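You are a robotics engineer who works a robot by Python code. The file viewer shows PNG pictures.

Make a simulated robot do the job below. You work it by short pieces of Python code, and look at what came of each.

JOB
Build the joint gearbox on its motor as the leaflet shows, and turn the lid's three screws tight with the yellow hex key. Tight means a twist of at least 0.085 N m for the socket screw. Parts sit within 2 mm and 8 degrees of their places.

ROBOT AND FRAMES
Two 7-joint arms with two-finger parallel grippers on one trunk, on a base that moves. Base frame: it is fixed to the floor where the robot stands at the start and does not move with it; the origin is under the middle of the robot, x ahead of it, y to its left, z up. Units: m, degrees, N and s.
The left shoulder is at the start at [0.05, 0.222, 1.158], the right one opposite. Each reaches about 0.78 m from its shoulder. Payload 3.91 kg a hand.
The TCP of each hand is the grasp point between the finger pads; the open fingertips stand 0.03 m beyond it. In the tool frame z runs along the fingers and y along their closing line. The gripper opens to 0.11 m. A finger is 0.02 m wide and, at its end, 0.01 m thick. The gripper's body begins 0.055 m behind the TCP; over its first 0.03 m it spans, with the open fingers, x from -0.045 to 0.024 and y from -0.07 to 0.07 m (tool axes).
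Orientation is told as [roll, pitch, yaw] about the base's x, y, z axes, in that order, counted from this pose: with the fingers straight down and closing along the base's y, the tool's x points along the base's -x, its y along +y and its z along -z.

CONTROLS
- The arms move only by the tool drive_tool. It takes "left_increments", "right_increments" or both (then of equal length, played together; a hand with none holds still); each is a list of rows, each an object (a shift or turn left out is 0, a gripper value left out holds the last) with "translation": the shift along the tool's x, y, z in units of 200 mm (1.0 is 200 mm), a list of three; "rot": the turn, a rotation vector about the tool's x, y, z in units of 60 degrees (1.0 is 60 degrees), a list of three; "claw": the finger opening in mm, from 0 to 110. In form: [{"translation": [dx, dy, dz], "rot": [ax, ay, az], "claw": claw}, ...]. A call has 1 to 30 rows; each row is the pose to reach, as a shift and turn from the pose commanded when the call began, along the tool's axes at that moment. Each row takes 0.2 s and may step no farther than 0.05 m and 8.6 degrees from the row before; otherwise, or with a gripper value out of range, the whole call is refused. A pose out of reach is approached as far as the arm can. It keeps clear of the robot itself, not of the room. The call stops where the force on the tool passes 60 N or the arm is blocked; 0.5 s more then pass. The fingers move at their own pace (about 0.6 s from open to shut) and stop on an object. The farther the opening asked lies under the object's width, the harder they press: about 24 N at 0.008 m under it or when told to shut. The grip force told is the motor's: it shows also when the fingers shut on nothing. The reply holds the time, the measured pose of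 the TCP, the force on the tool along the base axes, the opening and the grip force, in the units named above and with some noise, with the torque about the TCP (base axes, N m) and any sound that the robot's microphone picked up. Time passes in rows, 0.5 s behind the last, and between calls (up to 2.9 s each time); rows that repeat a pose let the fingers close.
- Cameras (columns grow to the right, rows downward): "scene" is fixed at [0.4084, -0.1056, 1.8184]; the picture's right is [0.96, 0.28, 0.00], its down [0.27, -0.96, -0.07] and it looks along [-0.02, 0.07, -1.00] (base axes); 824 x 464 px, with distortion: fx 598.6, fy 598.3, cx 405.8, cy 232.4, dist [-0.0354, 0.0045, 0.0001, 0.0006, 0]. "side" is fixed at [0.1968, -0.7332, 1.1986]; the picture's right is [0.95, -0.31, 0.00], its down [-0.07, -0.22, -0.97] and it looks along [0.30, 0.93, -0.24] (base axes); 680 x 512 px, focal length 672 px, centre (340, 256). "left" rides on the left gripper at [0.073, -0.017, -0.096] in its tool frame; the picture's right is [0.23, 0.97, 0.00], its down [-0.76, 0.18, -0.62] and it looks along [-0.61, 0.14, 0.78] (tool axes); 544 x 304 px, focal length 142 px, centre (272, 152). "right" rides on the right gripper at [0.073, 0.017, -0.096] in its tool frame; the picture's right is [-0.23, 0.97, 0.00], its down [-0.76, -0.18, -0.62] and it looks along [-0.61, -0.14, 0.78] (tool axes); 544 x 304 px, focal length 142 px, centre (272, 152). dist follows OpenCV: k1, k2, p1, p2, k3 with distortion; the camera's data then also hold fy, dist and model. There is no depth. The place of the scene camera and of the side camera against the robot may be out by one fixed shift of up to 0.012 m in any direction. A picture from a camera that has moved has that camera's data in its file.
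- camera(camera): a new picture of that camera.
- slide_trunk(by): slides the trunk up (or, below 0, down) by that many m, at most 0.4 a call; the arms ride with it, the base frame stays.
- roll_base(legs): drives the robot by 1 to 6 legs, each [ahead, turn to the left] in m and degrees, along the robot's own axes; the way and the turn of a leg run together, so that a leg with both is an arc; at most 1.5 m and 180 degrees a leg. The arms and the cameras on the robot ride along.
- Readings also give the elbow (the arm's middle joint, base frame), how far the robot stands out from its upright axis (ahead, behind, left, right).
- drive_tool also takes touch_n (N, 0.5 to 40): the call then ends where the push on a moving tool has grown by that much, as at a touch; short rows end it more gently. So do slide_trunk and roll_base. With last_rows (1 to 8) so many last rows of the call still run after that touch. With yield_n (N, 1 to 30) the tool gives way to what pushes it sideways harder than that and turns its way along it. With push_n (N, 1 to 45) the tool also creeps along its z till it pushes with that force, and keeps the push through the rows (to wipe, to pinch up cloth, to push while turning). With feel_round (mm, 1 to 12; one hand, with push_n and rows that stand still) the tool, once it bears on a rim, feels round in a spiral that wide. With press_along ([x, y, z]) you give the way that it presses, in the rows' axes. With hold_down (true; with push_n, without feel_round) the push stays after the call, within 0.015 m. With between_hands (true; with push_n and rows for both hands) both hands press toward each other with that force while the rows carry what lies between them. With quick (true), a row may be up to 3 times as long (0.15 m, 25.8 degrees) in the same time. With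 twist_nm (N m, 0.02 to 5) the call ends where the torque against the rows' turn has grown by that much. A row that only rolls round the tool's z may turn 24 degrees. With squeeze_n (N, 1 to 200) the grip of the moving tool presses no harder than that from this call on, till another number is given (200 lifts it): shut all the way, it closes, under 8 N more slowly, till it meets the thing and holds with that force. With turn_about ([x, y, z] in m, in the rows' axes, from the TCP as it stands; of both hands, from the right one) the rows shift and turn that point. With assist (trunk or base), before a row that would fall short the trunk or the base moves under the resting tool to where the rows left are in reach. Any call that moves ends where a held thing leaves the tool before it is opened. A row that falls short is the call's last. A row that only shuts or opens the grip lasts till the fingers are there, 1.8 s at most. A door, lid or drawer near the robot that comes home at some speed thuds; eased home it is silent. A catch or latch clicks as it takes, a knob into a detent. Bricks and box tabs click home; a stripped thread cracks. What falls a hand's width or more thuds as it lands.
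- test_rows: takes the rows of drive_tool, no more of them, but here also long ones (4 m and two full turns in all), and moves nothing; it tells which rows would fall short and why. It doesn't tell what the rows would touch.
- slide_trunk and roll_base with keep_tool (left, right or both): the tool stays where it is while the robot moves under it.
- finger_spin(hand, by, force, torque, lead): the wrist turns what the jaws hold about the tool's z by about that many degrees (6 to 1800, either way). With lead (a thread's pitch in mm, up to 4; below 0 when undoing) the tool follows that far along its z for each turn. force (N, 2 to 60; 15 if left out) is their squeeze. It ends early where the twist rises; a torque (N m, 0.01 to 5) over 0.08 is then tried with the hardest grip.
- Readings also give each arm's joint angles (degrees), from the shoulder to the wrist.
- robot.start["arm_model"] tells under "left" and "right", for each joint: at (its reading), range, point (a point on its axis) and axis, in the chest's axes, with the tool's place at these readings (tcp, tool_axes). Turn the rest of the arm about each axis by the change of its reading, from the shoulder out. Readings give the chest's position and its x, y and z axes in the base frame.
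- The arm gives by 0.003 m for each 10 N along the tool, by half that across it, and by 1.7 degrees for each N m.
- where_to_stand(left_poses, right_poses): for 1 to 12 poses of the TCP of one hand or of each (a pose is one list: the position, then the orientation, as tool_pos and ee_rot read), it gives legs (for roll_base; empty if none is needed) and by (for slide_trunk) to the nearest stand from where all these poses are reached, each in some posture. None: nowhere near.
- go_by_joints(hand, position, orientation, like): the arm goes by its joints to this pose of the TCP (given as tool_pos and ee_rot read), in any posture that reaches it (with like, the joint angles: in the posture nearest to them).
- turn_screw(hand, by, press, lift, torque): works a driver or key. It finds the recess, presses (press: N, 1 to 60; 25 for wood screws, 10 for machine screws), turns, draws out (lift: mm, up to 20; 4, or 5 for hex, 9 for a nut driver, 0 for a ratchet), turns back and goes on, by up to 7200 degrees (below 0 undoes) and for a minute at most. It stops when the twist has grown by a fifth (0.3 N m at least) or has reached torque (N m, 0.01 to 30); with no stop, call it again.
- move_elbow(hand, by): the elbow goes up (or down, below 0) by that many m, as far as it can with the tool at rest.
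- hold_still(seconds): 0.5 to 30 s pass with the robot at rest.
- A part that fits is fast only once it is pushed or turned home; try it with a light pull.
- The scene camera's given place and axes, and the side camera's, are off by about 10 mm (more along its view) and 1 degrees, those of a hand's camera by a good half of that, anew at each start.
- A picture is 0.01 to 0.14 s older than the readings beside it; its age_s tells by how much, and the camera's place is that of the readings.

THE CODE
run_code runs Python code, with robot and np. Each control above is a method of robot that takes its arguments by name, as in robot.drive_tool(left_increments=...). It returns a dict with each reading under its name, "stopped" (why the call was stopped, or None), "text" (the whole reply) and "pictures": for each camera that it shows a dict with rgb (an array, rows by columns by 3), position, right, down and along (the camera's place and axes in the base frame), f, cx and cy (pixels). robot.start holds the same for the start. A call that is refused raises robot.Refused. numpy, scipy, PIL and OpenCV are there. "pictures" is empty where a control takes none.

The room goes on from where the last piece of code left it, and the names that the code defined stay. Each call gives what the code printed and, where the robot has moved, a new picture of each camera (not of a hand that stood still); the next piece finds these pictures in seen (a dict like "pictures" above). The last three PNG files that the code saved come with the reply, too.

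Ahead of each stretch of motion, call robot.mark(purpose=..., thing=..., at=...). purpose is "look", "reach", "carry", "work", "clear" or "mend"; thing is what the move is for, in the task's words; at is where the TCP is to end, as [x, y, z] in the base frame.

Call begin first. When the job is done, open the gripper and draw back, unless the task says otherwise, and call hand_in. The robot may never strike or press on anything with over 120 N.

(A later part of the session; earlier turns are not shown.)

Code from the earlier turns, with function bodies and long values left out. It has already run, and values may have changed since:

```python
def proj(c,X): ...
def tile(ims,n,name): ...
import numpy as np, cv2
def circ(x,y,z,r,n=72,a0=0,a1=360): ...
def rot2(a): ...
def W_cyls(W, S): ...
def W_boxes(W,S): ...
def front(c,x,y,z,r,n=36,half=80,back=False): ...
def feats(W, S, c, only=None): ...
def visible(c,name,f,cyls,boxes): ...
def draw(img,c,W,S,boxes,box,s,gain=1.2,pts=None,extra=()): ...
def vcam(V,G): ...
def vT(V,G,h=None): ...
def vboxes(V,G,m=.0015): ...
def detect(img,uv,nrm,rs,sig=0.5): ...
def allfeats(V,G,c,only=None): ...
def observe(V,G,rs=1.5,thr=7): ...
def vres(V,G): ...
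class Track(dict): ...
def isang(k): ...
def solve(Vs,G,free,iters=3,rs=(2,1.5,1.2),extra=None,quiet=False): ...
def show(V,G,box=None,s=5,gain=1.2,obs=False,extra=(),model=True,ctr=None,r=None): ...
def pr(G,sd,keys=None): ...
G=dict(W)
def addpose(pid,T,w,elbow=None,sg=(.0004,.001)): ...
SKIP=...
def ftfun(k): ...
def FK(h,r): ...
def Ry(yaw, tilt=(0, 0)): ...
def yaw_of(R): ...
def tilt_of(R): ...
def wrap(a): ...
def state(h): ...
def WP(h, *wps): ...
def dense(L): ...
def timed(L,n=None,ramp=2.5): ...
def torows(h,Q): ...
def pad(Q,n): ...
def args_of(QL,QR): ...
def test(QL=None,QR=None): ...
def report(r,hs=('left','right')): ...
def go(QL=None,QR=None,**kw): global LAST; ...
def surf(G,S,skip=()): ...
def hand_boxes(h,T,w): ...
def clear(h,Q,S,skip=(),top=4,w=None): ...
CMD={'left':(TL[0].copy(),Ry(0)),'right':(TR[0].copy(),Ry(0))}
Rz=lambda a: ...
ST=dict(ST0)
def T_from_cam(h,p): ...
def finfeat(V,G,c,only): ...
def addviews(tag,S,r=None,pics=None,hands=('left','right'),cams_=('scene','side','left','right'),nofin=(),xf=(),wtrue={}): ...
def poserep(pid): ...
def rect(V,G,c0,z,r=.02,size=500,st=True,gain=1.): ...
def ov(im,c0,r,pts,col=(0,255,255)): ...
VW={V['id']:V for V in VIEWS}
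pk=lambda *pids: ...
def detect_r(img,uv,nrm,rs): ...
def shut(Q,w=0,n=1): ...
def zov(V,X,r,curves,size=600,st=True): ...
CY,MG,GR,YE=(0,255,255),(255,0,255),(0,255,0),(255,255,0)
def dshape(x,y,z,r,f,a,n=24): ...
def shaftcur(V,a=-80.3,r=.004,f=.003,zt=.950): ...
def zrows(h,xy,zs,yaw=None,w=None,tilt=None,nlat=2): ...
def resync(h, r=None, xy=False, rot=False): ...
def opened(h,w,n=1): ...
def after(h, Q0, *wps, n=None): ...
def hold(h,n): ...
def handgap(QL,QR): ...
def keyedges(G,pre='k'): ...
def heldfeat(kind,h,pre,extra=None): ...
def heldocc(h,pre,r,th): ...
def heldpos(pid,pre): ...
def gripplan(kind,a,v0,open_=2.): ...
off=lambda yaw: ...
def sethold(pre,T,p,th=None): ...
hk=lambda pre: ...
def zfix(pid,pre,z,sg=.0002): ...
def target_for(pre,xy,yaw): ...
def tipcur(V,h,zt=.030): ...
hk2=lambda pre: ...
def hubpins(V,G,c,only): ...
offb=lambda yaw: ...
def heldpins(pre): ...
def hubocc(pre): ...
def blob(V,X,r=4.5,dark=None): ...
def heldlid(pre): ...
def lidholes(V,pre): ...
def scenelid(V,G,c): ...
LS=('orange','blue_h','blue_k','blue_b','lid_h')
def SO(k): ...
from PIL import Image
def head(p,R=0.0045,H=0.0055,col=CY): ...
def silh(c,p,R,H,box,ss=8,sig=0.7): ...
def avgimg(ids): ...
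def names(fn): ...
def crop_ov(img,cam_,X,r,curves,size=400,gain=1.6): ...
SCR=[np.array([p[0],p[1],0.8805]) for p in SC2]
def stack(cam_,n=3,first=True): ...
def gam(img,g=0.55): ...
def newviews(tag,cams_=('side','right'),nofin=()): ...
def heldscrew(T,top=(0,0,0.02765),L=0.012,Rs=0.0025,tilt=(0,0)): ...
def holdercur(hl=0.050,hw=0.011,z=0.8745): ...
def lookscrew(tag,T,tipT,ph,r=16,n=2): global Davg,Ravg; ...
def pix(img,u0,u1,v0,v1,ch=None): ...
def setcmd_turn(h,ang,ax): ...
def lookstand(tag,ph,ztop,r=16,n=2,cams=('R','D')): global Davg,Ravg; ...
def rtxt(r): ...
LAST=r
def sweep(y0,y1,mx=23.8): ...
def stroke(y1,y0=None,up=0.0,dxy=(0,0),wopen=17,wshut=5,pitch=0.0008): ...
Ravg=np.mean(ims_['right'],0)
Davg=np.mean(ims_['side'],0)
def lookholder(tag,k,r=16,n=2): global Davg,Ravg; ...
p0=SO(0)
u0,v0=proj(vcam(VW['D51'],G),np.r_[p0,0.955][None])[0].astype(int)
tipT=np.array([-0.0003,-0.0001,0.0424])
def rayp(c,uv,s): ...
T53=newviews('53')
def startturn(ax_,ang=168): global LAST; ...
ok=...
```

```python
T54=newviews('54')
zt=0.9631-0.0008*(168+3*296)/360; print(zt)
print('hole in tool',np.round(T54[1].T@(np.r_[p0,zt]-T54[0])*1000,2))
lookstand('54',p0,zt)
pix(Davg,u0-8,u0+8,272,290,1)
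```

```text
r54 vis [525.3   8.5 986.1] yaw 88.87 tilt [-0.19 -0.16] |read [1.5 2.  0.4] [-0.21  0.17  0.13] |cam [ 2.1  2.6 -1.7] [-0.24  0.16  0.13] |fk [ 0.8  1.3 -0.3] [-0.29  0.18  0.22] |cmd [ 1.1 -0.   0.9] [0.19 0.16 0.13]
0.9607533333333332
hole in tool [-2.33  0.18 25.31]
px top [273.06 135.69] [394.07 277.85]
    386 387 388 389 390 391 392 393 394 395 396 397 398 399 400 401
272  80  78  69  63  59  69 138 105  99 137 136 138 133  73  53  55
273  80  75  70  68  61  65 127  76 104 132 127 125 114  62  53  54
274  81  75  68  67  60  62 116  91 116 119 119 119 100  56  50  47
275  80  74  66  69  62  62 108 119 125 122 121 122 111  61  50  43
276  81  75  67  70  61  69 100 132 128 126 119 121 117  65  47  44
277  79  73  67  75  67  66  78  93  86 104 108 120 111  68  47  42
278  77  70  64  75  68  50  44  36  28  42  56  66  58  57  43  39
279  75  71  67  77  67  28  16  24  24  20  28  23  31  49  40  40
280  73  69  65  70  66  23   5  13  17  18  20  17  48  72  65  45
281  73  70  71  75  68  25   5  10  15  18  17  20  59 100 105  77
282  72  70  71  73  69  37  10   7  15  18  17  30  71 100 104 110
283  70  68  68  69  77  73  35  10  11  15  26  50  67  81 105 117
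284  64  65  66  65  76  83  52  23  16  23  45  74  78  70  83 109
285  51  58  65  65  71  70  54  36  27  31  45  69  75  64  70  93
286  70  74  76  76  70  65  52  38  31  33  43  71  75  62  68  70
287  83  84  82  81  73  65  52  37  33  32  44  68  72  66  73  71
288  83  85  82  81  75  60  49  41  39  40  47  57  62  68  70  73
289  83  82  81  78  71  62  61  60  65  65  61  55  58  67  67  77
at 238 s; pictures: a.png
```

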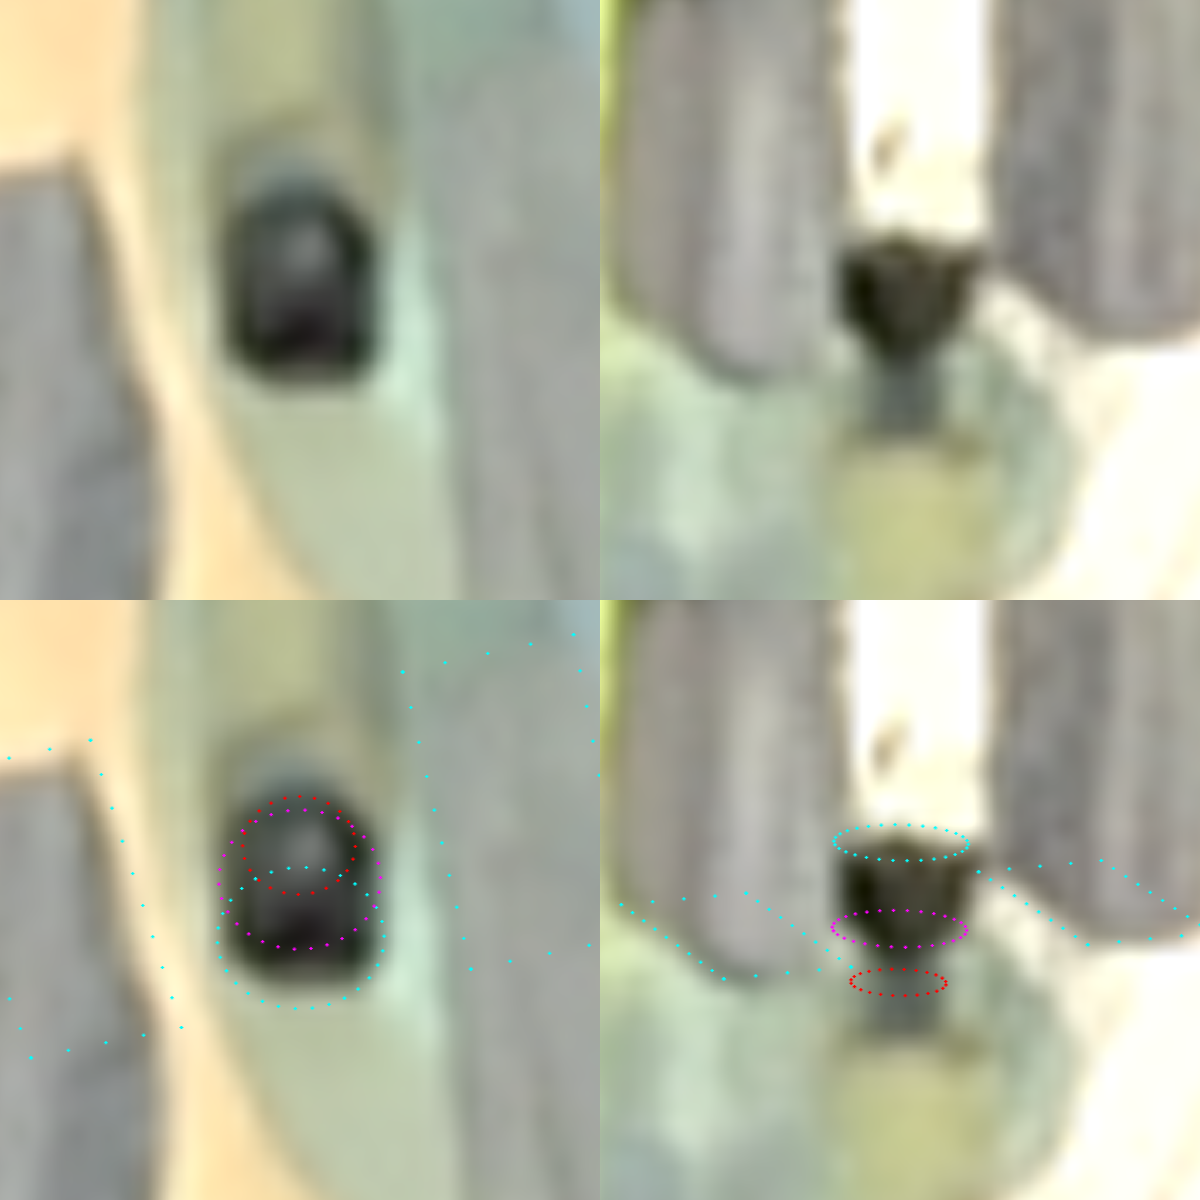

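```python
for i in range(3):
    Q=stroke(-271,25,up=0.0007 if i==0 else 0.0006,dxy=(-0.0005,0.0001) if i==0 else (0,0))
    r=go(None,Q)
    if r['stopped'] is not None or np.linalg.norm(r['right_force'])>9 or abs(r['right_torque'][2])>0.08: print('halt');break
```

```text
t 244.6 stopped: None
right pos [0.5264 0.0104 0.986 ] rpy [0.0, 0.0, 88.8] F [0.3, -0.9, 0.7] M [-0.01, -0.03, 0.03] w 0.0091 g 11.7 | meas-cmd [ 0.4  1.8 -1. ] [ 0.   0.  -0.2] fk-cmd [ 0.   0.5 -1.8] q [89.4, 3.0, -90.2, 59.0, -90.4, 89.6, 147.1]
  > right joints allow a turn about the tool's z of: [20.0, -310.0]
t 251.8 stopped: None
right pos [0.5264 0.0107 0.9867] rpy [0.0, 0.2, 89.2] F [-0.5, 0.6, 1.2] M [0.02, 0.05, -0.02] w 0.0092 g 12.1 | meas-cmd [ 0.4  2.1 -0.2] [-0.2  0.   0.2] fk-cmd [-0.4  1.2 -0.7] q [89.2, 2.8, -89.3, 58.9, -91.2, 90.3, 146.9]
  > right joints allow a turn about the tool's z of: [20.0, -310.0]
t 259.1 stopped: None
right pos [0.5262 0.0089 0.9866] rpy [0.3, 0.1, 89.3] F [-3.0, -0.3, 0.5] M [-0.08, 0.06, 0.04] w 0.0092 g 11.3 | meas-cmd [ 0.2  0.3 -0.3] [-0.1  0.3  0.3] fk-cmd [-0.3 -0.3 -0.2] q [89.5, 2.9, -89.8, 58.6, -90.3, 90.2, 146.4]
  > right joints allow a turn about the tool's z of: [20.0, -310.0]
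at 259 s; pictures: scene, right, side
```

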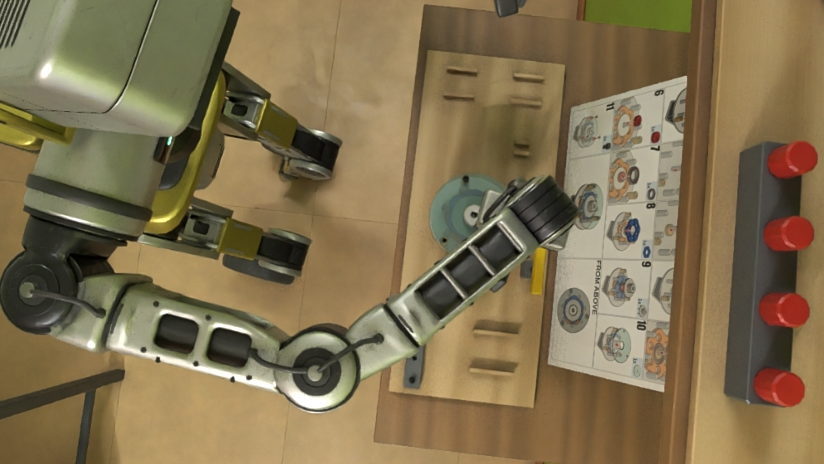

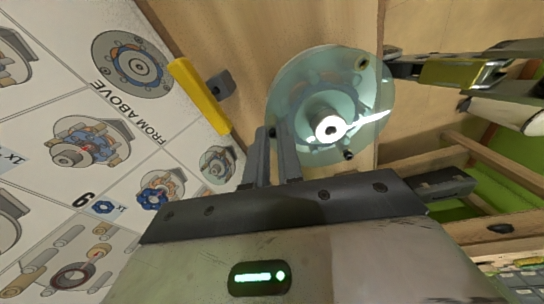

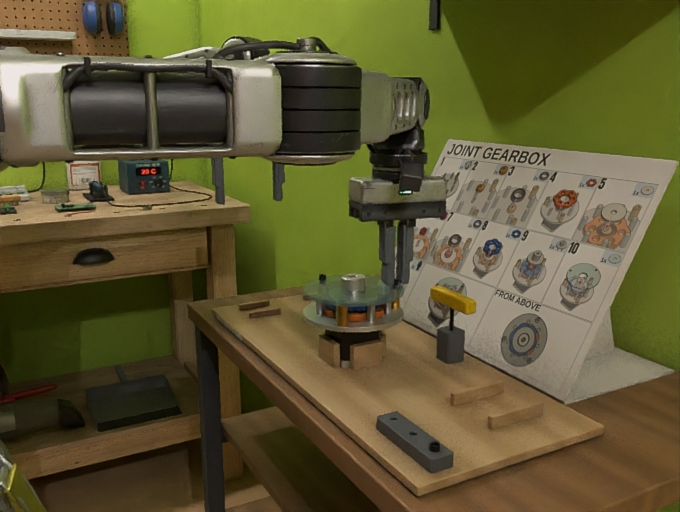

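```python
robot.mark(purpose='reach',thing='third socket screw',at=[float(SCR[2][0]),float(SCR[2][1]),0.907])
Qa=opened('right',20)
tx,ty=SCR[2][:2]+[-0.0002,-0.0029]
Q=after('right',Qa,dict(z=1.010,yaw=-259,r=0.015),dict(p=(0.497,-0.09,1.008),yaw=-190,r=0.05),dict(p=(tx,ty,0.955),yaw=-92,r=0.03),dict(z=0.9165,yaw=-80))
q=Q[-1].copy(); q[2]=0.912; Q=np.vstack([Q,q])
print(len(Q)); print(np.round(Q[[0,1,2,3,4,-5,-4,-3,-2,-1]],4)); print(clear('right',Q,ST,()))
if len(Q)<=30: r=go(None,Q)
```

```text
29
[[   0.526     0.0086    0.9869 -271.        0.       -0.       20.    ]
 [   0.526     0.0086    0.9899 -269.4096    0.        0.       20.    ]
 [   0.5259    0.0084    0.9987 -264.7009    0.        0.       20.    ]
 [   0.5246    0.004     1.0071 -257.2792    0.        0.       20.    ]
 [   0.522    -0.005     1.0097 -249.4833    0.        0.       20.    ]
 [   0.4571   -0.2437    0.9493  -93.5649    0.        0.       20.    ]
 [   0.4556   -0.2495    0.9349  -86.1744    0.        0.       20.    ]
 [   0.4554   -0.2503    0.9214  -81.528     0.        0.       20.    ]
 [   0.4554   -0.2503    0.9165  -80.        0.        0.       20.    ]
 [   0.4554   -0.2503    0.912   -80.        0.        0.       20.    ]]
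[('holder', 0.0, 'row', 28, 'box', 0), ('pin1', 9.9, 'row', 0, 'box', 0), ('so0', 10.7, 'row', 0, 'box', 3), ('hubb', 20.0, 'row', 2, 'box', 0)]
t 265.4 stopped: None
right pos [ 0.4571 -0.2502  0.9109] rpy [-0.2, -0.1, -79.7] F [1.1, 1.1, 0.4] M [-0.01, -0.01, 0.03] w 0.0203 g 0.1 | meas-cmd [ 1.7  0.1 -1.1] [-0.13  0.18  0.3 ] fk-cmd [ 1.4  0.8 -1.8] q [80.7, 51.4, -92.9, 97.4, -97.1, 81.0, -53.5]
  > right joints allow a turn about the tool's z of: [220.0, -110.0]
at 265 s; pictures: scene, right, side
```

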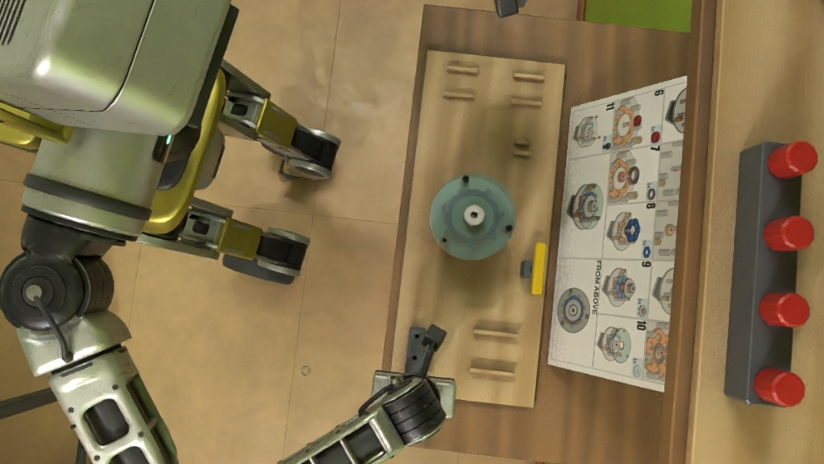

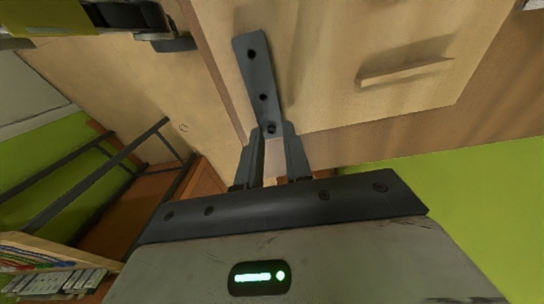

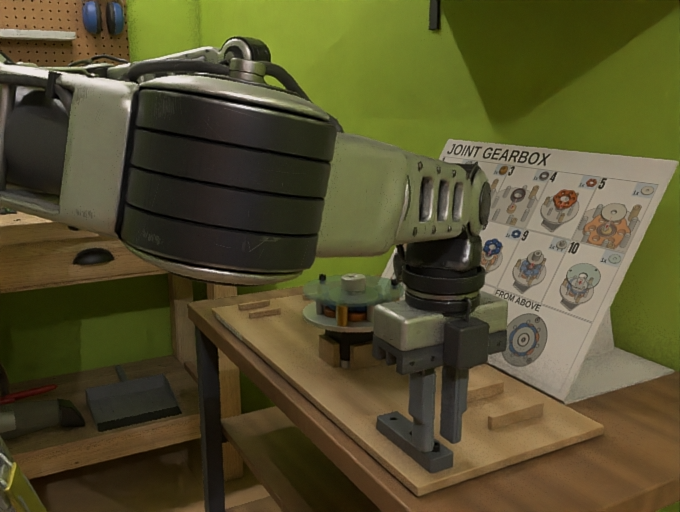

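```python
T55=newviews('55',cams_=('scene','side','right'))
lookholder('55',2)
cD_=vcam(VW['D55'],G)
tile([crop_ov(gam(Davg,0.8),cD_,np.r_[p0,0.955],12,c_,size=600,gain=1.6) for c_ in ([],[(circ(*p0,0.9588,0.0045,n=30),CY),(circ(*p0,0.9528,0.0045,n=30),MG),(circ(*p0,0.951,0.0032,n=24),(255,0,0))])],2,'b.png')
```

```text
r55 vis [ 456.8 -247.9  912.2] yaw -79.61 tilt [-0.04  0.06] |read [ 0.3 -2.3 -1.3] [-0.09  0.12 -0.09] |cam [ 0.6 -1.8 -0.5] [-0.13  0.03 -0.18] |fk [-0.  -1.6 -2. ] [-0.15  0.18 -0.17] |cmd [-1.4 -2.4 -0.2] [ 0.04 -0.06 -0.39]
screw top in tool [ 0.73 -1.04 31.68]
model px box [266.8  123.43] [275.5  133.84]
    264 265 266 267 268 269 270 271 272 273 274 275 276 277 278 279
120  55  58  58  59  60  63  67  69  72  77  78  82  87  89  90  88
121  53  55  55  55  53  52  53  56  59  62  64  74  86  88  89  89
122  52  54  55  53  51  48  46  48  50  51  55  67  81  84  86  89
123  53  55  54  51  49  44  40  40  42  45  50  61  74  80  84  88
124  54  54  52  48  45  38  33  31  31  36  45  57  70  81  86  88
125  54  53  51  47  36  27  21  19  19  23  32  49  69  81  87  89
126  52  54  52  40  24  14  14  15  16  17  19  39  68  82  91  92
127  53  55  53  31  16  19  24  27  26  22  16  33  71  86  93  95
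128  53  59  60  36  29  39  47  46  43  37  26  36  76  92  93  97
129  54  65  68  45  35  41  47  45  45  48  44  42  79  93  94  96
130  57  72  74  48  27  26  31  32  34  38  40  49  81  92  93  93
131  70  79  79  54  22  11  15  19  20  23  37  58  81  91  92  91
132  86  87  87  67  37  14   2   1   5  19  46  66  80  89  90  90
133  90  90  91  81  65  50  35  25  27  41  62  71  81  90  92  91
134  92  89  91  85  79  83  79  72  72  77  79  81  87  91  94  92
135  90  90  90  85  82  85  87  86  86  87  87  89  92  93  95  92
136  83  90  90  89  87  86  87  86  88  88  88  89  92  94  95  96
137  72  92  95  94  90  88  89  89  91  94  97 100 101 105 112 112
at 265 s; pictures: a.png, b.png
```

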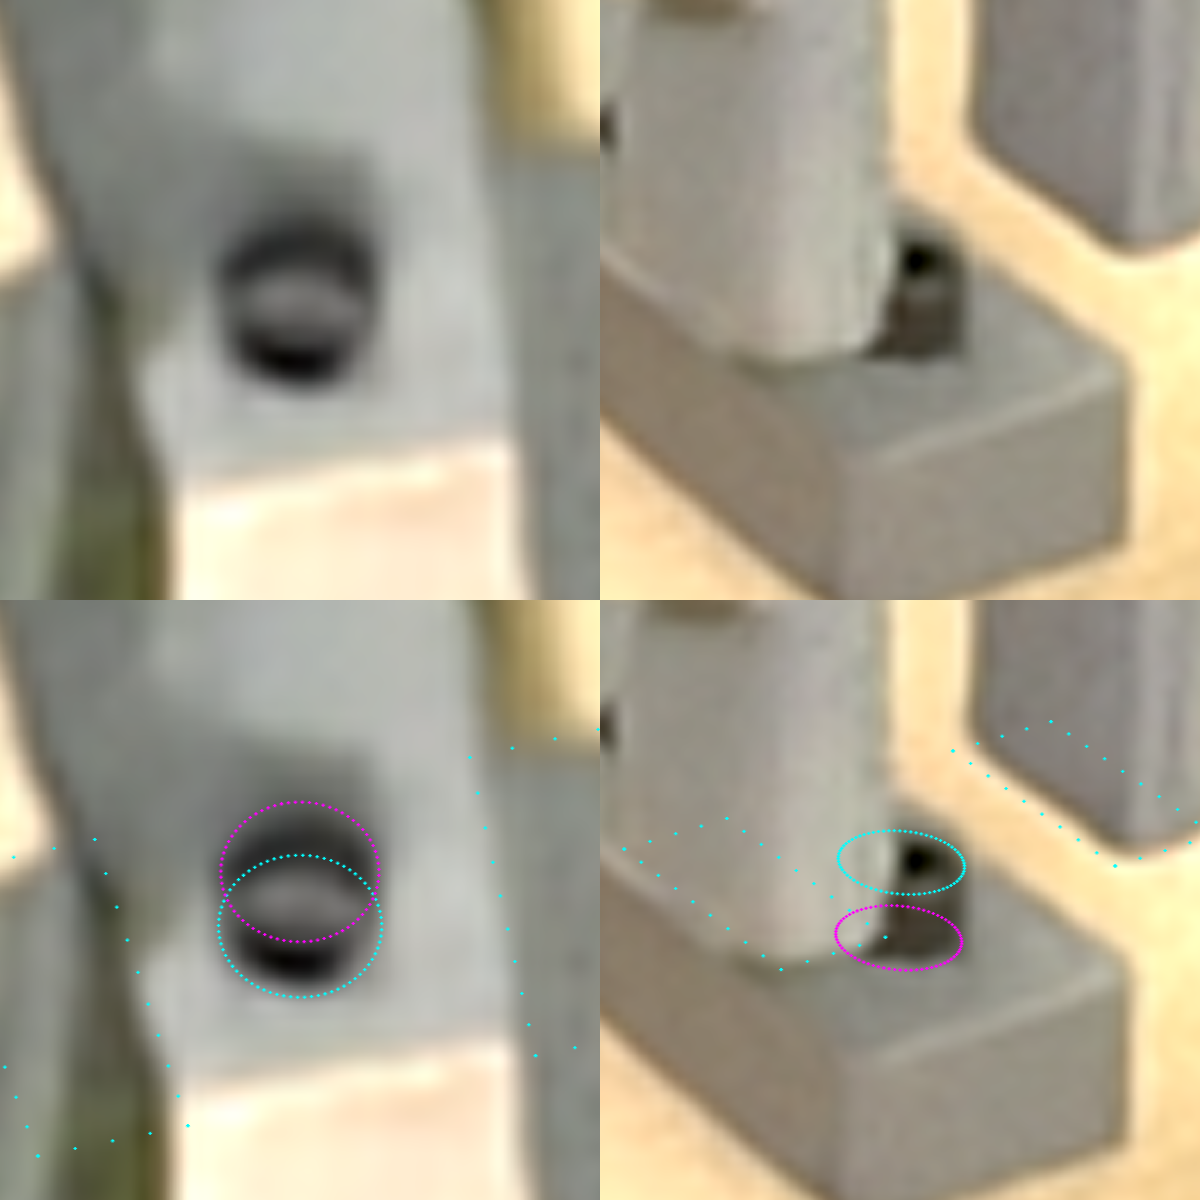

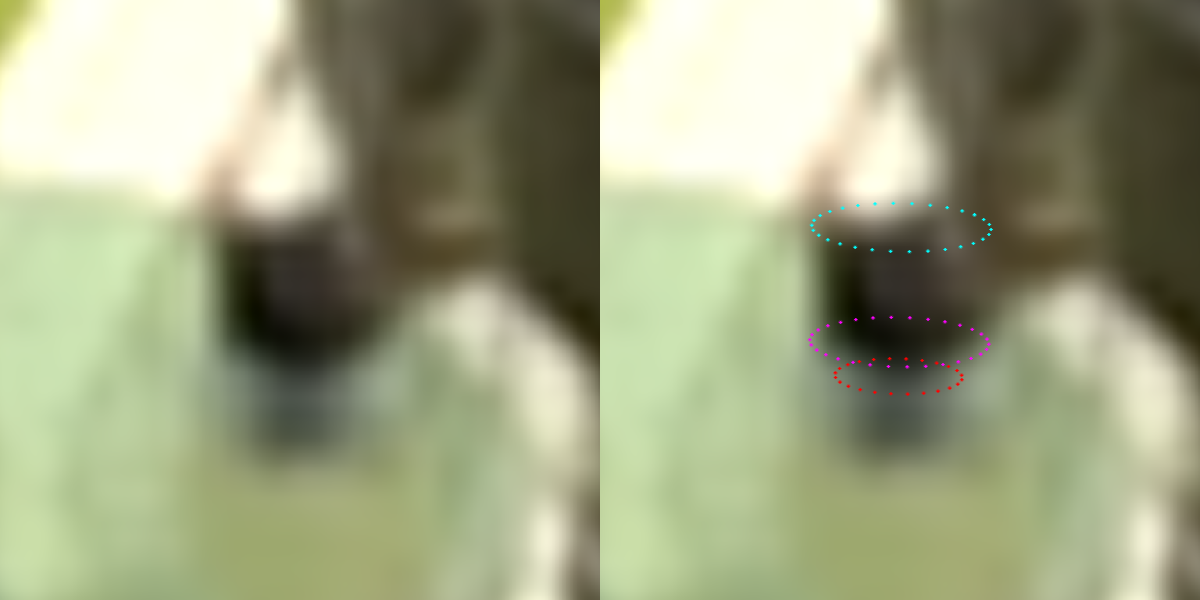

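```python
d=T55[1]@np.array([0.0005,-0.0009,0]); d[2]=0.9068-T55[0][2]; print(d*1000)
tg=CMD['right'][0]+d
Q=zrows('right',tg[:2],[0.9105,0.9085,tg[2]+0.0006,tg[2]],w=15)
r=go(None,Q,touch_n=5)
p2=SO(2)
if r['stopped'] is None:
    r=go(None,shut(hold('right',1),0)[-1:],squeeze_n=22)
    if 0.008<r['right_width']<0.0095 and np.linalg.norm(r['right_force'])<8:
        robot.mark(purpose='carry',thing='third socket screw',at=[float(p2[0]),float(p2[1]),0.989])
        s0=state('right')
        Qa=zrows('right',s0[:2],[s0[2]+0.003,s0[2]+0.009,s0[2]+0.016])
        tx,ty=p2+[0.0003,-0.0023]
        Q=after('right',Qa,dict(z=0.945,r=0.015),dict(p=(0.447,-0.12,1.010),r=0.04),dict(p=(tx,ty,1.010),yaw=-80,r=0.012),dict(z=0.9975),n=14)
        print(np.round(Q[-7:],4)); print(clear('right',Q,ST,()))
        r=go(None,Q)
```

```text
[-0.97542071  0.32947499 -5.37806583]
t 266.4 stopped: None
right pos [ 0.4556 -0.249   0.9059] rpy [-0.2, -0.1, -79.7] F [0.6, -0.3, -1.1] M [-0.03, 0.0, 0.01] w 0.015 g 0.1 | meas-cmd [ 1.2  1.  -0.7] [-0.13  0.18  0.3 ] fk-cmd [ 1.1  2.  -0.9] q [80.2, 51.3, -93.1, 97.6, -97.6, 80.4, -53.2]
  > right joints allow a turn about the tool's z of: [220.0, -120.0]
t 267.0 stopped: None
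right pos [ 0.4557 -0.249   0.9058] rpy [-0.2, -0.1, -79.7] F [0.0, -0.2, 0.5] M [0.0, 0.02, -0.02] w 0.0086 g 24.0 | meas-cmd [ 1.3  1.  -0.8] [-0.13  0.18  0.3 ] fk-cmd [ 1.5  1.6 -1. ] q [80.2, 51.3, -93.1, 97.5, -97.6, 80.4, -53.2]
  > right joints allow a turn about the tool's z of: [220.0, -120.0]
[[  0.4476  -0.1314   1.0021 -80.       0.       0.       0.    ]
 [  0.4462  -0.1097   1.0074 -80.       0.       0.       0.    ]
 [  0.4446  -0.0876   1.0098 -80.       0.       0.       0.    ]
 [  0.443   -0.0652   1.01   -80.       0.       0.       0.    ]
 [  0.4414  -0.0441   1.0099 -80.       0.       0.       0.    ]
 [  0.4407  -0.0348   1.0019 -80.       0.       0.       0.    ]
 [  0.4407  -0.0345   0.9975 -80.       0.       0.       0.    ]]
[('holder', -2.4, 'row', 0, 'box', 0), ('so2', 20.4, 'row', 16, 'box', 0), ('hubb', 34.5, 'row', 14, 'box', 0), ('plate', 121.9, 'row', 7, 'box', 0)]
t 270.8 stopped: None
right pos [ 0.4406 -0.0329  0.9962] rpy [-0.2, -0.2, -79.8] F [-0.1, -0.1, 0.0] M [-0.01, -0.01, 0.02] w 0.0087 g 24.4 | meas-cmd [-0.1  1.6 -1.3] [-0.23  0.16  0.2 ] fk-cmd [-0.1  1.7 -2.8] q [88.4, 19.3, -87.6, 92.3, -91.4, 92.2, -27.4]
  > right joints allow a turn about the tool's z of: [200.0, -140.0]
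at 271 s; pictures: scene, right, side
```

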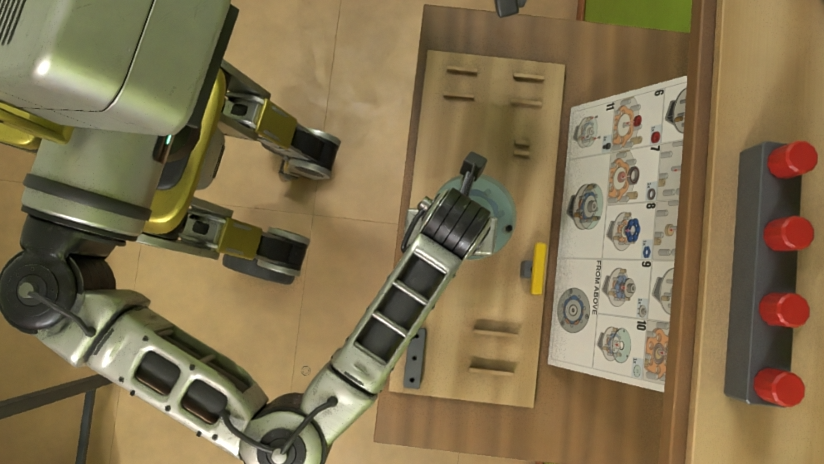

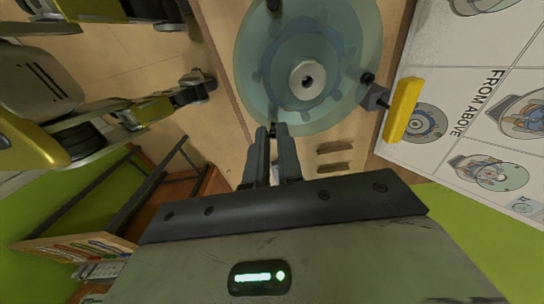

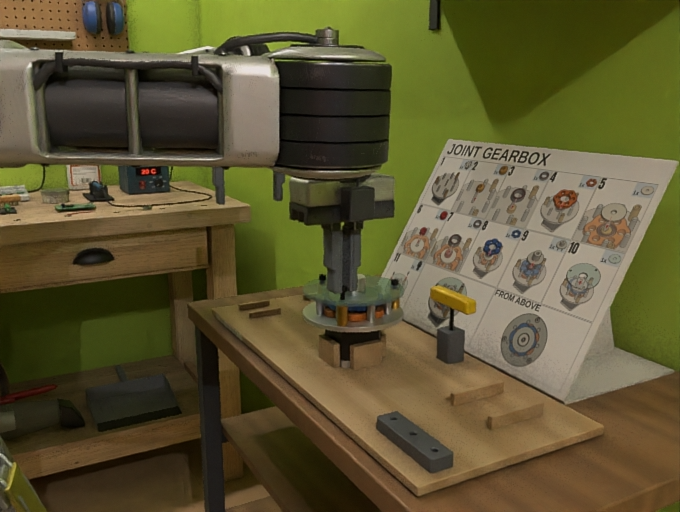

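```python
T56=newviews('56')
tipT=np.array([0.0,0.0,0.0424])
lookscrew('56',T56,tipT,p2)
pix(Ravg,266,281,116,140)
u0,v0=proj(vcam(VW['D56'],G),np.r_[p2,0.955][None])[0].astype(int)
pix(Davg,u0-8,u0+8,v0-8,v0+10,1)
print('hole side',[np.round(proj(vcam(VW['D56'],G),np.r_[p2,z][None])[0]-0.5,2) for z in (0.9471,0.951)])
```

```text
r56 vis [439.6 -32.6 995.3] yaw -79.51 tilt [ 0.23 -0.14] |read [ 1.  -0.3  0.9] [-0.47  0.3  -0.29] |cam [ 3.  -1.2  0.7] [-0.33  0.11 -0.25] |fk [ 1.  -0.2 -0.6] [-0.48  0.26 -0.15] |cmd [ 1.1 -1.9  2.2] [-0.23  0.14 -0.49]
tip [439.73 -32.46 952.86] hole [440.43 -32.21] tip-hole [-0.7  -0.25]
px tip [272.2  125.45] [340.7  300.27] hole [array([272.75, 122.73]), array([272.8, 124.4])]
    266 267 268 269 270 271 272 273 274 275 276 277 278 279 280
116 115 108  78  76  73  65  61  55  55  59  65  79 112 120 120
117 103 102  77  78  73  67  63  59  59  63  66  79 108 122 123
118  99  96  77  78  73  70  68  68  69  67  67  78 111 123 124
119 101  94  76  79  76  75  76  75  75  70  69  78 110 123 126
120 102  95  79  84  79  72  71  70  70  72  74  79 106 124 128
121 103  96  85  91  75  58  58  63  66  71  76  80 104 122 126
122 106  99  93  96  71  40  32  40  48  57  65  66  78  85  78
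123 106 100  98  97  63  21   3   9  17  33  53  56  53  56  54
124 107 101 100  95  57  12   0   3  13  40  64  62  55  58  60
125 104 105 102  98  58  20  14  16  31  53  71  65  59  60  62
126 101 104 103 101  65  32  34  34  49  66  76  67  61  62  64
127  91 105 102  96  66  39  44  38  35  60  81  70  60  60  63
128  74 103 102  94  62  42  48  41  21  35  71  69  60  60  64
129  57 109 114  88  41  22  31  36  22  29  67  66  59  59  64
130  40  96 116  65  18   9  17  26  20  32  68  67  60  60  62
131  26  56  89  47  15  20  33  44  26  27  66  67  61  59  61
132  31  34  68  44  31  46  58  71  46  29  62  68  61  62  63
133  36  32  55  31  29  39  36  40  37  34  62  68  61  61  64
134  34  27  32  12  15  18   8   5   8  23  60  69  60  59  63
135  30  22  18   2   1   1   0   1   2  22  58  71  61  58  59
136  23  17  14   1   0   0   0   4   7  23  59  70  60  58  60
137  27  27  26  23  29  23  15  14  18  32  57  64  58  58  60
138  33  36  31  51  82  81  66  65  67  75  64  56  55  58  57
139  35  36  21  47 111 132 121 128 129 131  96  58  53  58  56
    333 334 335 336 337 338 339 340 341 342 343 344 345 346 347 348
290  51  59  64  67  68  68  70  70  63  27  15  16  11  15  29  30
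291  47  53  54  61  67  66  66  70  68  36  13  11  21  36  53  53
292  54  49  55  61  64  68  69  70  61  26  10  18  47  60  62  60
293  89  64  59  68  77  80  74  53  32  10   8  24  57  64  60  60
294 101  93  88  89  91  90  89  56  18   7   6  24  59  62  60  57
295  99  98  97  96  95  95  99  55  10   8   8  31  66  67  64  60
296  97  97  95  96  97  98 102  57  15   9   8  27  70  71  68  66
297  94  94  95  98  97 101  96  43  10  12   9  27  74  73  72  72
298  93  94  96  95  95  97  88  38  10   9   7  28  72  74  73  74
299  93  94  95  96  95  94  80  48  22  17  23  46  75  78  77  79
300  90  90  94  97  95  89  77  64  58  60  63  72  78  81  82  84
301  75  72  78  89  88  80  70  66  64  66  68  76  81  84  85  86
302  70  68  72  81  85  82  76  75  71  73  73  79  85  83  88  86
303  70  70  75  80  81  78  75  75  73  74  74  70  70  69  78  80
304  64  68  73  78  80  79  74  72  70  69  67  68  70  70  70  64
305  45  54  63  70  69  70  69  67  65  66  64  65  68  66  65  63
306  33  34  40  58  56  53  54  55  58  62  61  60  58  55  54  55
307  33  29  31  53  53  46  42  43  47  51  57  65  64  60  50  37
hole side [array([341.2 , 304.88]), array([341.2 , 301.68])]
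at 271 s; pictures: a.png
```

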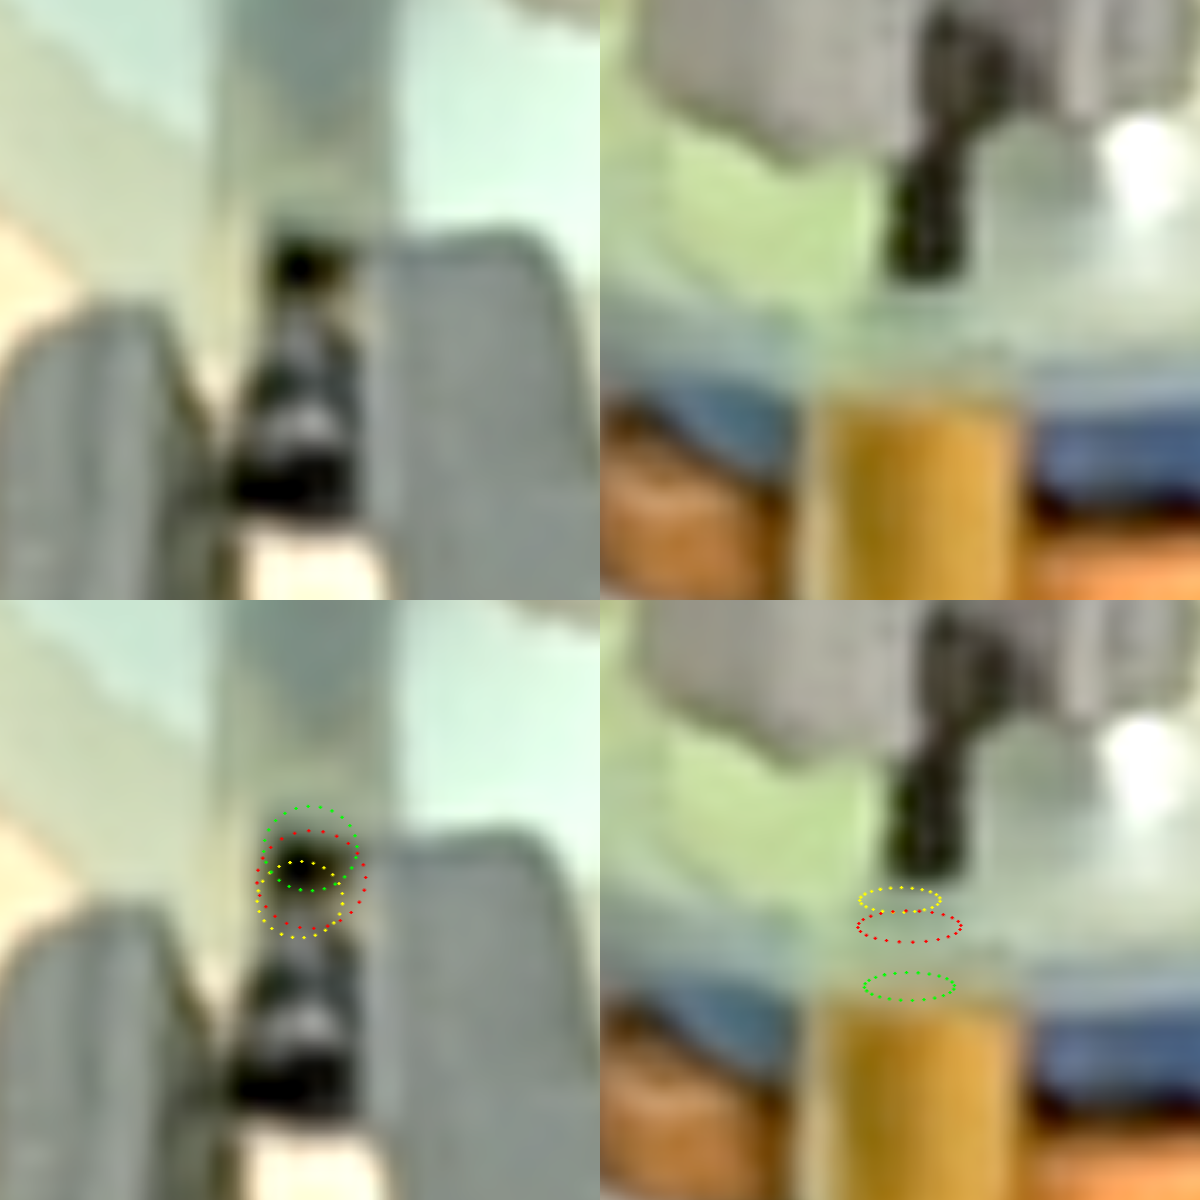

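```python
o=VW['R56']['obs']; print(type(o))
try:
    print({k:len(v[0]) if isinstance(v,(tuple,list)) else type(v) for k,v in o.items()})
except Exception as e:
    print(e, o[:1])
print(SKIP, VW['R56']['skip'])
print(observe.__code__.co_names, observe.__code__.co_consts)
Image.fromarray(show(VW['R56'],G,s=4,box=(150,0,450,200),obs=True)).save('b.png')
```

```text
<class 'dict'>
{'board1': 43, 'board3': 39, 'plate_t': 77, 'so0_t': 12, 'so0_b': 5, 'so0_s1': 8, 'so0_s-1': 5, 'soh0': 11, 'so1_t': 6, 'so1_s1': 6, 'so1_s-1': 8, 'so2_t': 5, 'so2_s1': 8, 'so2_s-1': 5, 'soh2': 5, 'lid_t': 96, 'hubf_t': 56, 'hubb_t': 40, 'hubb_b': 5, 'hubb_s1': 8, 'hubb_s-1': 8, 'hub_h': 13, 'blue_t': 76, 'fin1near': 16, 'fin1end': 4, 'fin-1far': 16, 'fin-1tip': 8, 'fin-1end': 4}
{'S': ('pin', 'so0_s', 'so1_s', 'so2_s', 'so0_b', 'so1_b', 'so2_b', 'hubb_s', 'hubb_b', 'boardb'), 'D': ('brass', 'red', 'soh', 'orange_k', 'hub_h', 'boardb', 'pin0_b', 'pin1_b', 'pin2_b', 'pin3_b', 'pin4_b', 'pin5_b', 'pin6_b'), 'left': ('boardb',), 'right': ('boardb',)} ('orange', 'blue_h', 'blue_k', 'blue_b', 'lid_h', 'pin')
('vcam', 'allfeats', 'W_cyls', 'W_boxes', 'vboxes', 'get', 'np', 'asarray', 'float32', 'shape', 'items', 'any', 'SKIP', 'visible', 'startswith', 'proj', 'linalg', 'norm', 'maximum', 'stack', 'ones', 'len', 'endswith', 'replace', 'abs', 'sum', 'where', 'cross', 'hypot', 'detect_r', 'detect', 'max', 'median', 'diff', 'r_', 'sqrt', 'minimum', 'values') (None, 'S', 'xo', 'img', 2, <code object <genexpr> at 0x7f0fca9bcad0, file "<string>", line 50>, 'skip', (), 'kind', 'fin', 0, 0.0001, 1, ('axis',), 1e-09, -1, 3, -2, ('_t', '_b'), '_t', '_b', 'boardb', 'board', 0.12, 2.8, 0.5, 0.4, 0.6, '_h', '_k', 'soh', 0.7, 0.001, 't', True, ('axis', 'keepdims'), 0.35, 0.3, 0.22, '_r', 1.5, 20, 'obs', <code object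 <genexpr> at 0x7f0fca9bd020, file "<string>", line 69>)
at 271 s; pictures: b.png
```

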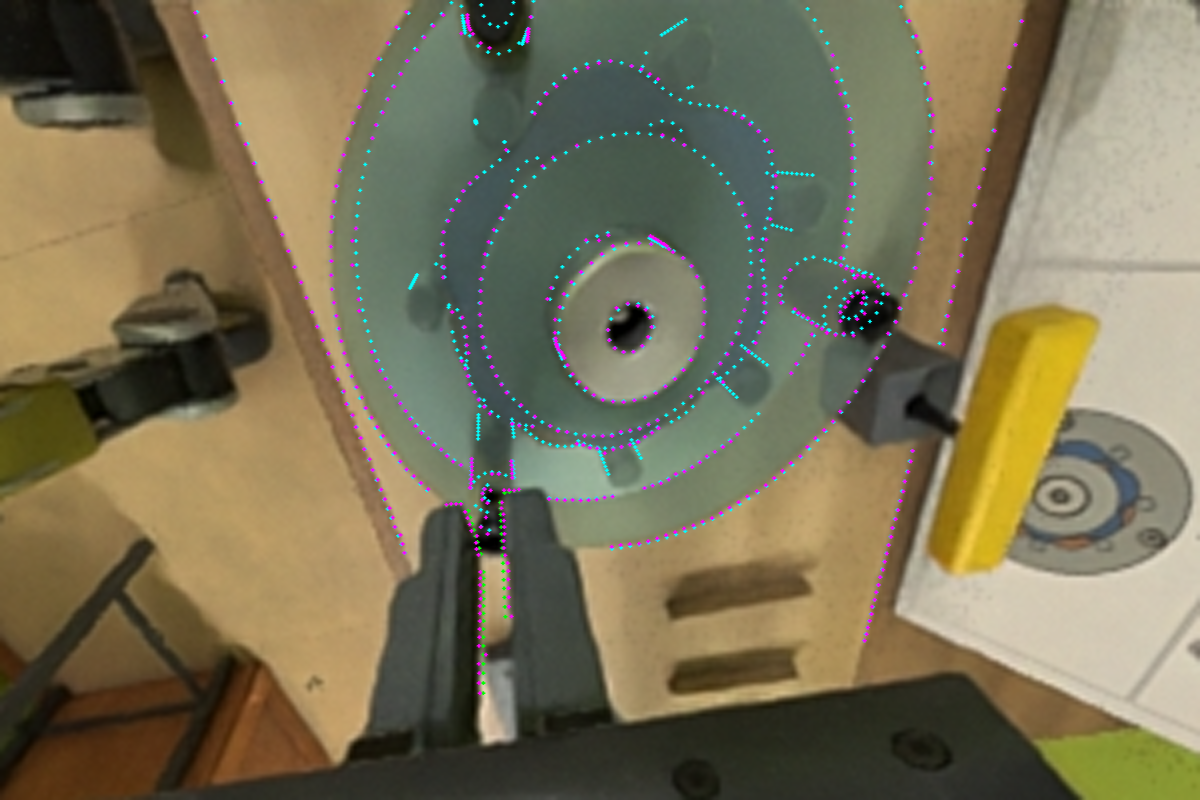

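```python
print([k for k in G if k.startswith(('lid1','hub1','blue1','orange1'))], [ (k,round(float(G[k]),5)) for k in G if k.startswith('lid1')])
rv=['51','52','53','54','56']
vs=[]
for t_ in rv:
    for c_ in 'RD':
        V=VW[c_+t_]; V['skip']=tuple(LS)+('soh','so0_t','so1_t','so2_t','blue')+(('pin',) if c_=='R' else ()); vs.append(V)
VW['S55']['skip']=tuple(LS)+('soh','so0_t','so1_t','so2_t','blue'); vs.append(VW['S55'])
G0=dict(G)
fr=pk(*['r'+t_ for t_ in rv])+['lid1x','lid1y','lid1z','hub1x','hub1y','hub1z']
solve(vs,G,fr,4,rs=(2,1.5,1.2),quiet=True)
for k in fr[-6:]: print(k,round(G0[k]*1000,2),round(G[k]*1000,2))
for t_ in rv: T56=poserep('r'+t_)
print('hole in tool',np.round(T56[1].T@(np.r_[p2,0.951]-T56[0])*1000,2))
cR_=vcam(VW['R56'],G); cD_=vcam(VW['D56'],G)
print([np.round(proj(cR_,np.r_[p2,z][None])[0]-0.5,2) for z in (0.9471,0.951)])
for P_ in [(-0.00135,-0.0001,0.042),(-0.0016,-0.0001,0.0415),(-0.001,-0.0001,0.0415)]:
    W=T56[0]+T56[1]@np.array(P_); print(P_,np.round(W*1000,2),np.round(proj(cR_,W[None])[0]-0.5,2),np.round(proj(cD_,W[None])[0]-0.5,2))
tile([crop_ov(gam(Davg,0.7),cD_,T56[0]+[0,0,-0.03],30,tipcur(VW['D56'],'right'),size=800,gain=1.7)],1,'a.png')
```

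```text
['orange1x', 'orange1y', 'orange1z', 'orange1th', 'blue1x', 'blue1y', 'blue1z', 'blue1th', 'hub1x', 'hub1y', 'hub1z', 'lid1x', 'lid1y', 'lid1z'] [('lid1x', 0.47035), ('lid1y', 0.01325), ('lid1z', 0.95216)]
lid1x 470.35 471.15
lid1y 13.25 14.47
lid1z 952.16 952.22
hub1x 470.23 471.01
hub1y 13.19 14.17
hub1z 966.63 967.0
r51 vis [523.4  11.2 998.7] yaw -79.67 tilt [-0.11  0.23] |read [-0.1 -2.4 -0.3] [ 0.07 -0.04 -0.03] |cam [-0.  -1.6  0.4] [ 0.06 -0.26 -0.26] |fk [-0.8 -0.3 -0.9] [ 0.03 -0.16 -0.14] |cmd [ 1.8 -2.7 -0.2] [ 0.11 -0.23 -0.33]
r52 vis [526.5  12.5 995.2] yaw -79.73 tilt [-0.12  0.29] |read [-1.3 -1.4 -0.1] [-0.01 -0.12  0.03] |cam [-0.3 -2.1  0.7] [ 0.15 -0.15 -0.2 ] |fk [-0.8 -1.2 -0.5] [ 0.05 -0.08 -0.08] |cmd [ 0.9 -3.2  0.1] [ 0.12 -0.3  -0.27]
r53 vis [525.7  12.2 989.7] yaw -79.78 tilt [-0.22  0.26] |read [ 0.7 -1.8 -0.8] [ 0.06  0.02 -0.02] |cam [ 1.2 -0.8 -0.3] [ 0.21  0.09 -0.11] |fk [-0.1 -0.2 -0.4] [ 0.15  0.01 -0.03] |cmd [ 1.4 -3.4 -1.2] [ 0.22 -0.26 -0.22]
r54 vis [526.2   9.  986.2] yaw 88.88 tilt [-0.35  0.1 ] |read [0.6 1.5 0.3] [-0.05 -0.09  0.13] |cam [ 1.2  2.1 -1.8] [-0.08 -0.1   0.12] |fk [-0.1  0.8 -0.5] [-0.13 -0.08  0.22] |cmd [ 0.3 -0.5  0.8] [ 0.35 -0.1   0.12]
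r56 vis [440.4 -31.4 996. ] yaw -79.80 tilt [-0.11  0.14] |read [ 0.2 -1.5  0.2] [-0.12  0.02 -0.  ] |cam [ 2.2 -2.4 -0.1] [ 0.01 -0.18  0.03] |fk [ 0.3 -1.4 -1.3] [-0.14 -0.02  0.14] |cmd [ 0.4 -3.1  1.5] [ 0.11 -0.14 -0.2 ]
hole in tool [-0.72  0.06 44.99]
[array([272.35, 123.18]), array([272.38, 124.86])]
(-0.00135, -0.0001, 0.042) [440.39 -32.85 953.99] [272.4  126.71] [341.35 299.38]
(-0.0016, -0.0001, 0.0415) [440.44 -33.09 954.49] [272.45 127.14] [341.45 299.02]
(-0.001, -0.0001, 0.0415) [440.33 -32.5  954.49] [272.33 126.67] [341.2  298.89]
at 271 s; pictures: a.png
```

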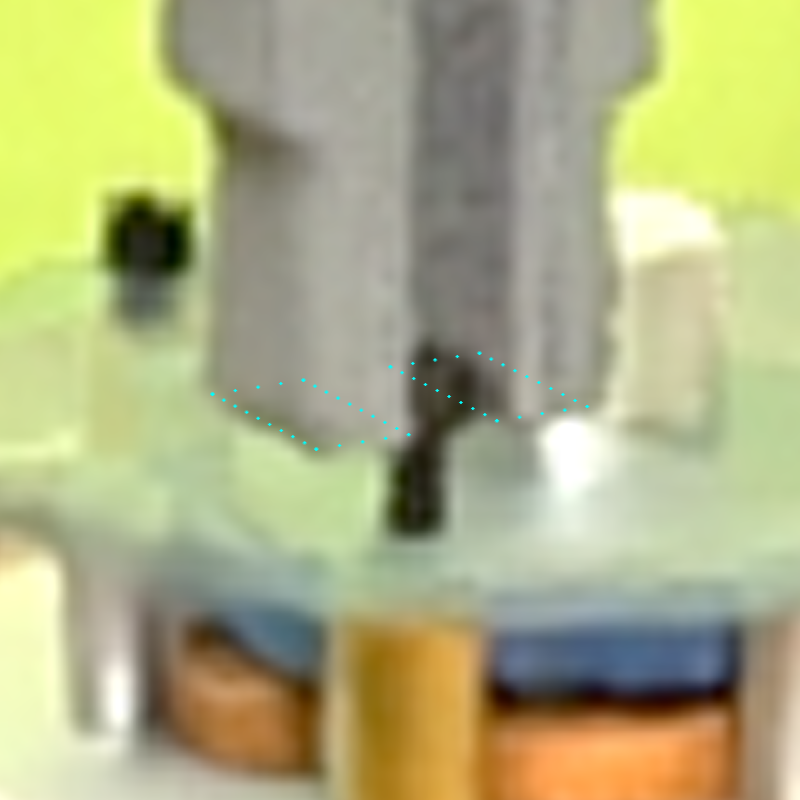

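```python
c0=CMD['right'][0].copy()
xy=c0[:2]+[-0.0001,0.0014]
Q=zrows('right',xy,c0[2]-np.array([0.0001,0.0003,0.0009,0.002,0.0032,0.0044,0.0056,0.0066,0.0076,0.0086,0.0096,0.0106]))
r=go(None,Q,touch_n=4)
if r['stopped']: resync('right')
print(state('right'))
```

```text
t 273.8 stopped: stopped in row 12 (right hand): the force on the tool changed by as much as was asked; the commanded pose now lies on the row's line, as far along as the tool got
right pos [ 0.4406 -0.0326  0.99  ] rpy [-0.2, -0.2, -79.7] F [-0.1, -0.6, 0.4] M [-0.01, -0.02, -0.02] w 0.0087 g 24.5 | meas-cmd [-0.   0.5  3.1] [-0.23  0.16  0.3 ] fk-cmd [0.6 0.7 1.5] q [87.8, 19.2, -88.0, 92.1, -92.0, 91.6, -27.3]
  > right joints allow a turn about the tool's z of: [200.0, -140.0]
  > stopped in row 12 (right hand): the force on the tool changed by as much as was asked; the commanded pose now lies on the row's line, as far along as the tool got
[  0.44062829  -0.03310905   0.98988    -80.           0.          -0.           0.        ]
at 274 s; pictures: scene, right, side
```

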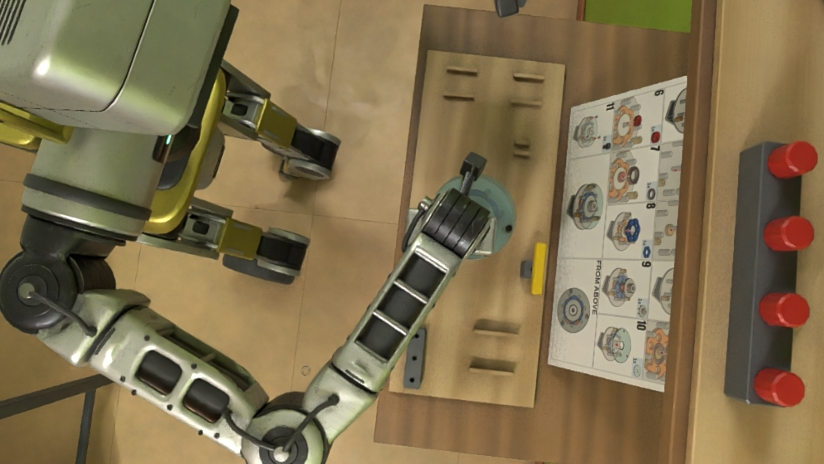

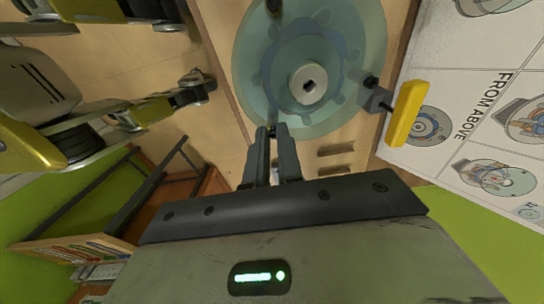

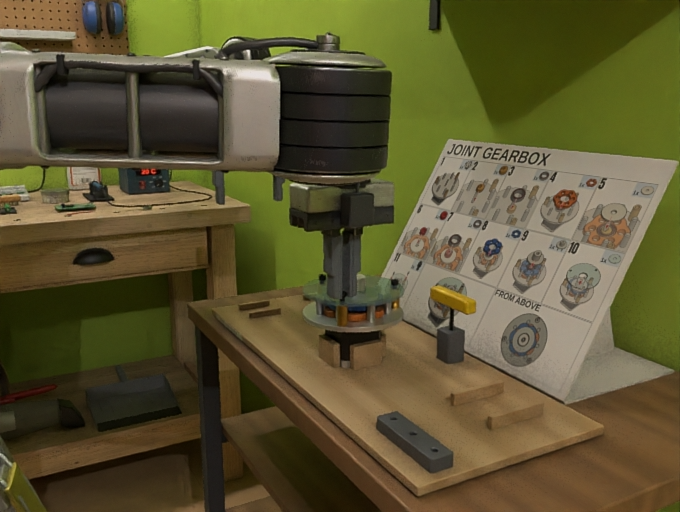

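```python
def newviews(tag,cams_=('side','right'),nofin=(),skip=()):
    addviews(tag,ST,hands=('right',),cams_=cams_,nofin=nofin)
    vs=[]
    for k in ['R'+tag,'D'+tag]:
        if k in VW:
            VW[k]['skip']=tuple(LS)+('soh','so0_t','so1_t','so2_t','blue')+(('pin',) if k[0]=='R' else ())+tuple(skip)
            vs.append(VW[k])
    solve(vs,G,pk('r'+tag),4,rs=(3,2,1.5),quiet=True)
    return poserep('r'+tag)
T57=newviews('57')
tipT=np.array([-0.0013,-0.0001,0.0419])
lookscrew('57',T57,tipT,p2)
print('hole in tool',np.round(T57[1].T@(np.r_[p2,0.949]-T57[0])*1000,2))
```

```text
r57 vis [440.6 -30.3 989.3] yaw -79.74 tilt [-0.07  0.17] |read [ 0.  -2.3  0.7] [-0.16 -0.01  0.04] |cam [ 2.1 -1.8  0.7] [-0.13 -0.04 -0.05] |fk [ 0.7 -2.1 -0.8] [-0.16 -0.06 -0.13] |cmd [ 0.1 -2.8  0.6] [ 0.07 -0.17 -0.26]
tip [440.56 -31.63 947.37] hole [440.43 -32.21] tip-hole [0.13 0.58]
px tip [272.39 126.72] [341.15 304.5 ] hole [array([272.29, 127.07]), array([272.31, 128.87])]
hole in tool [-1.85 -0.34 40.27]
at 274 s; pictures: a.png
```

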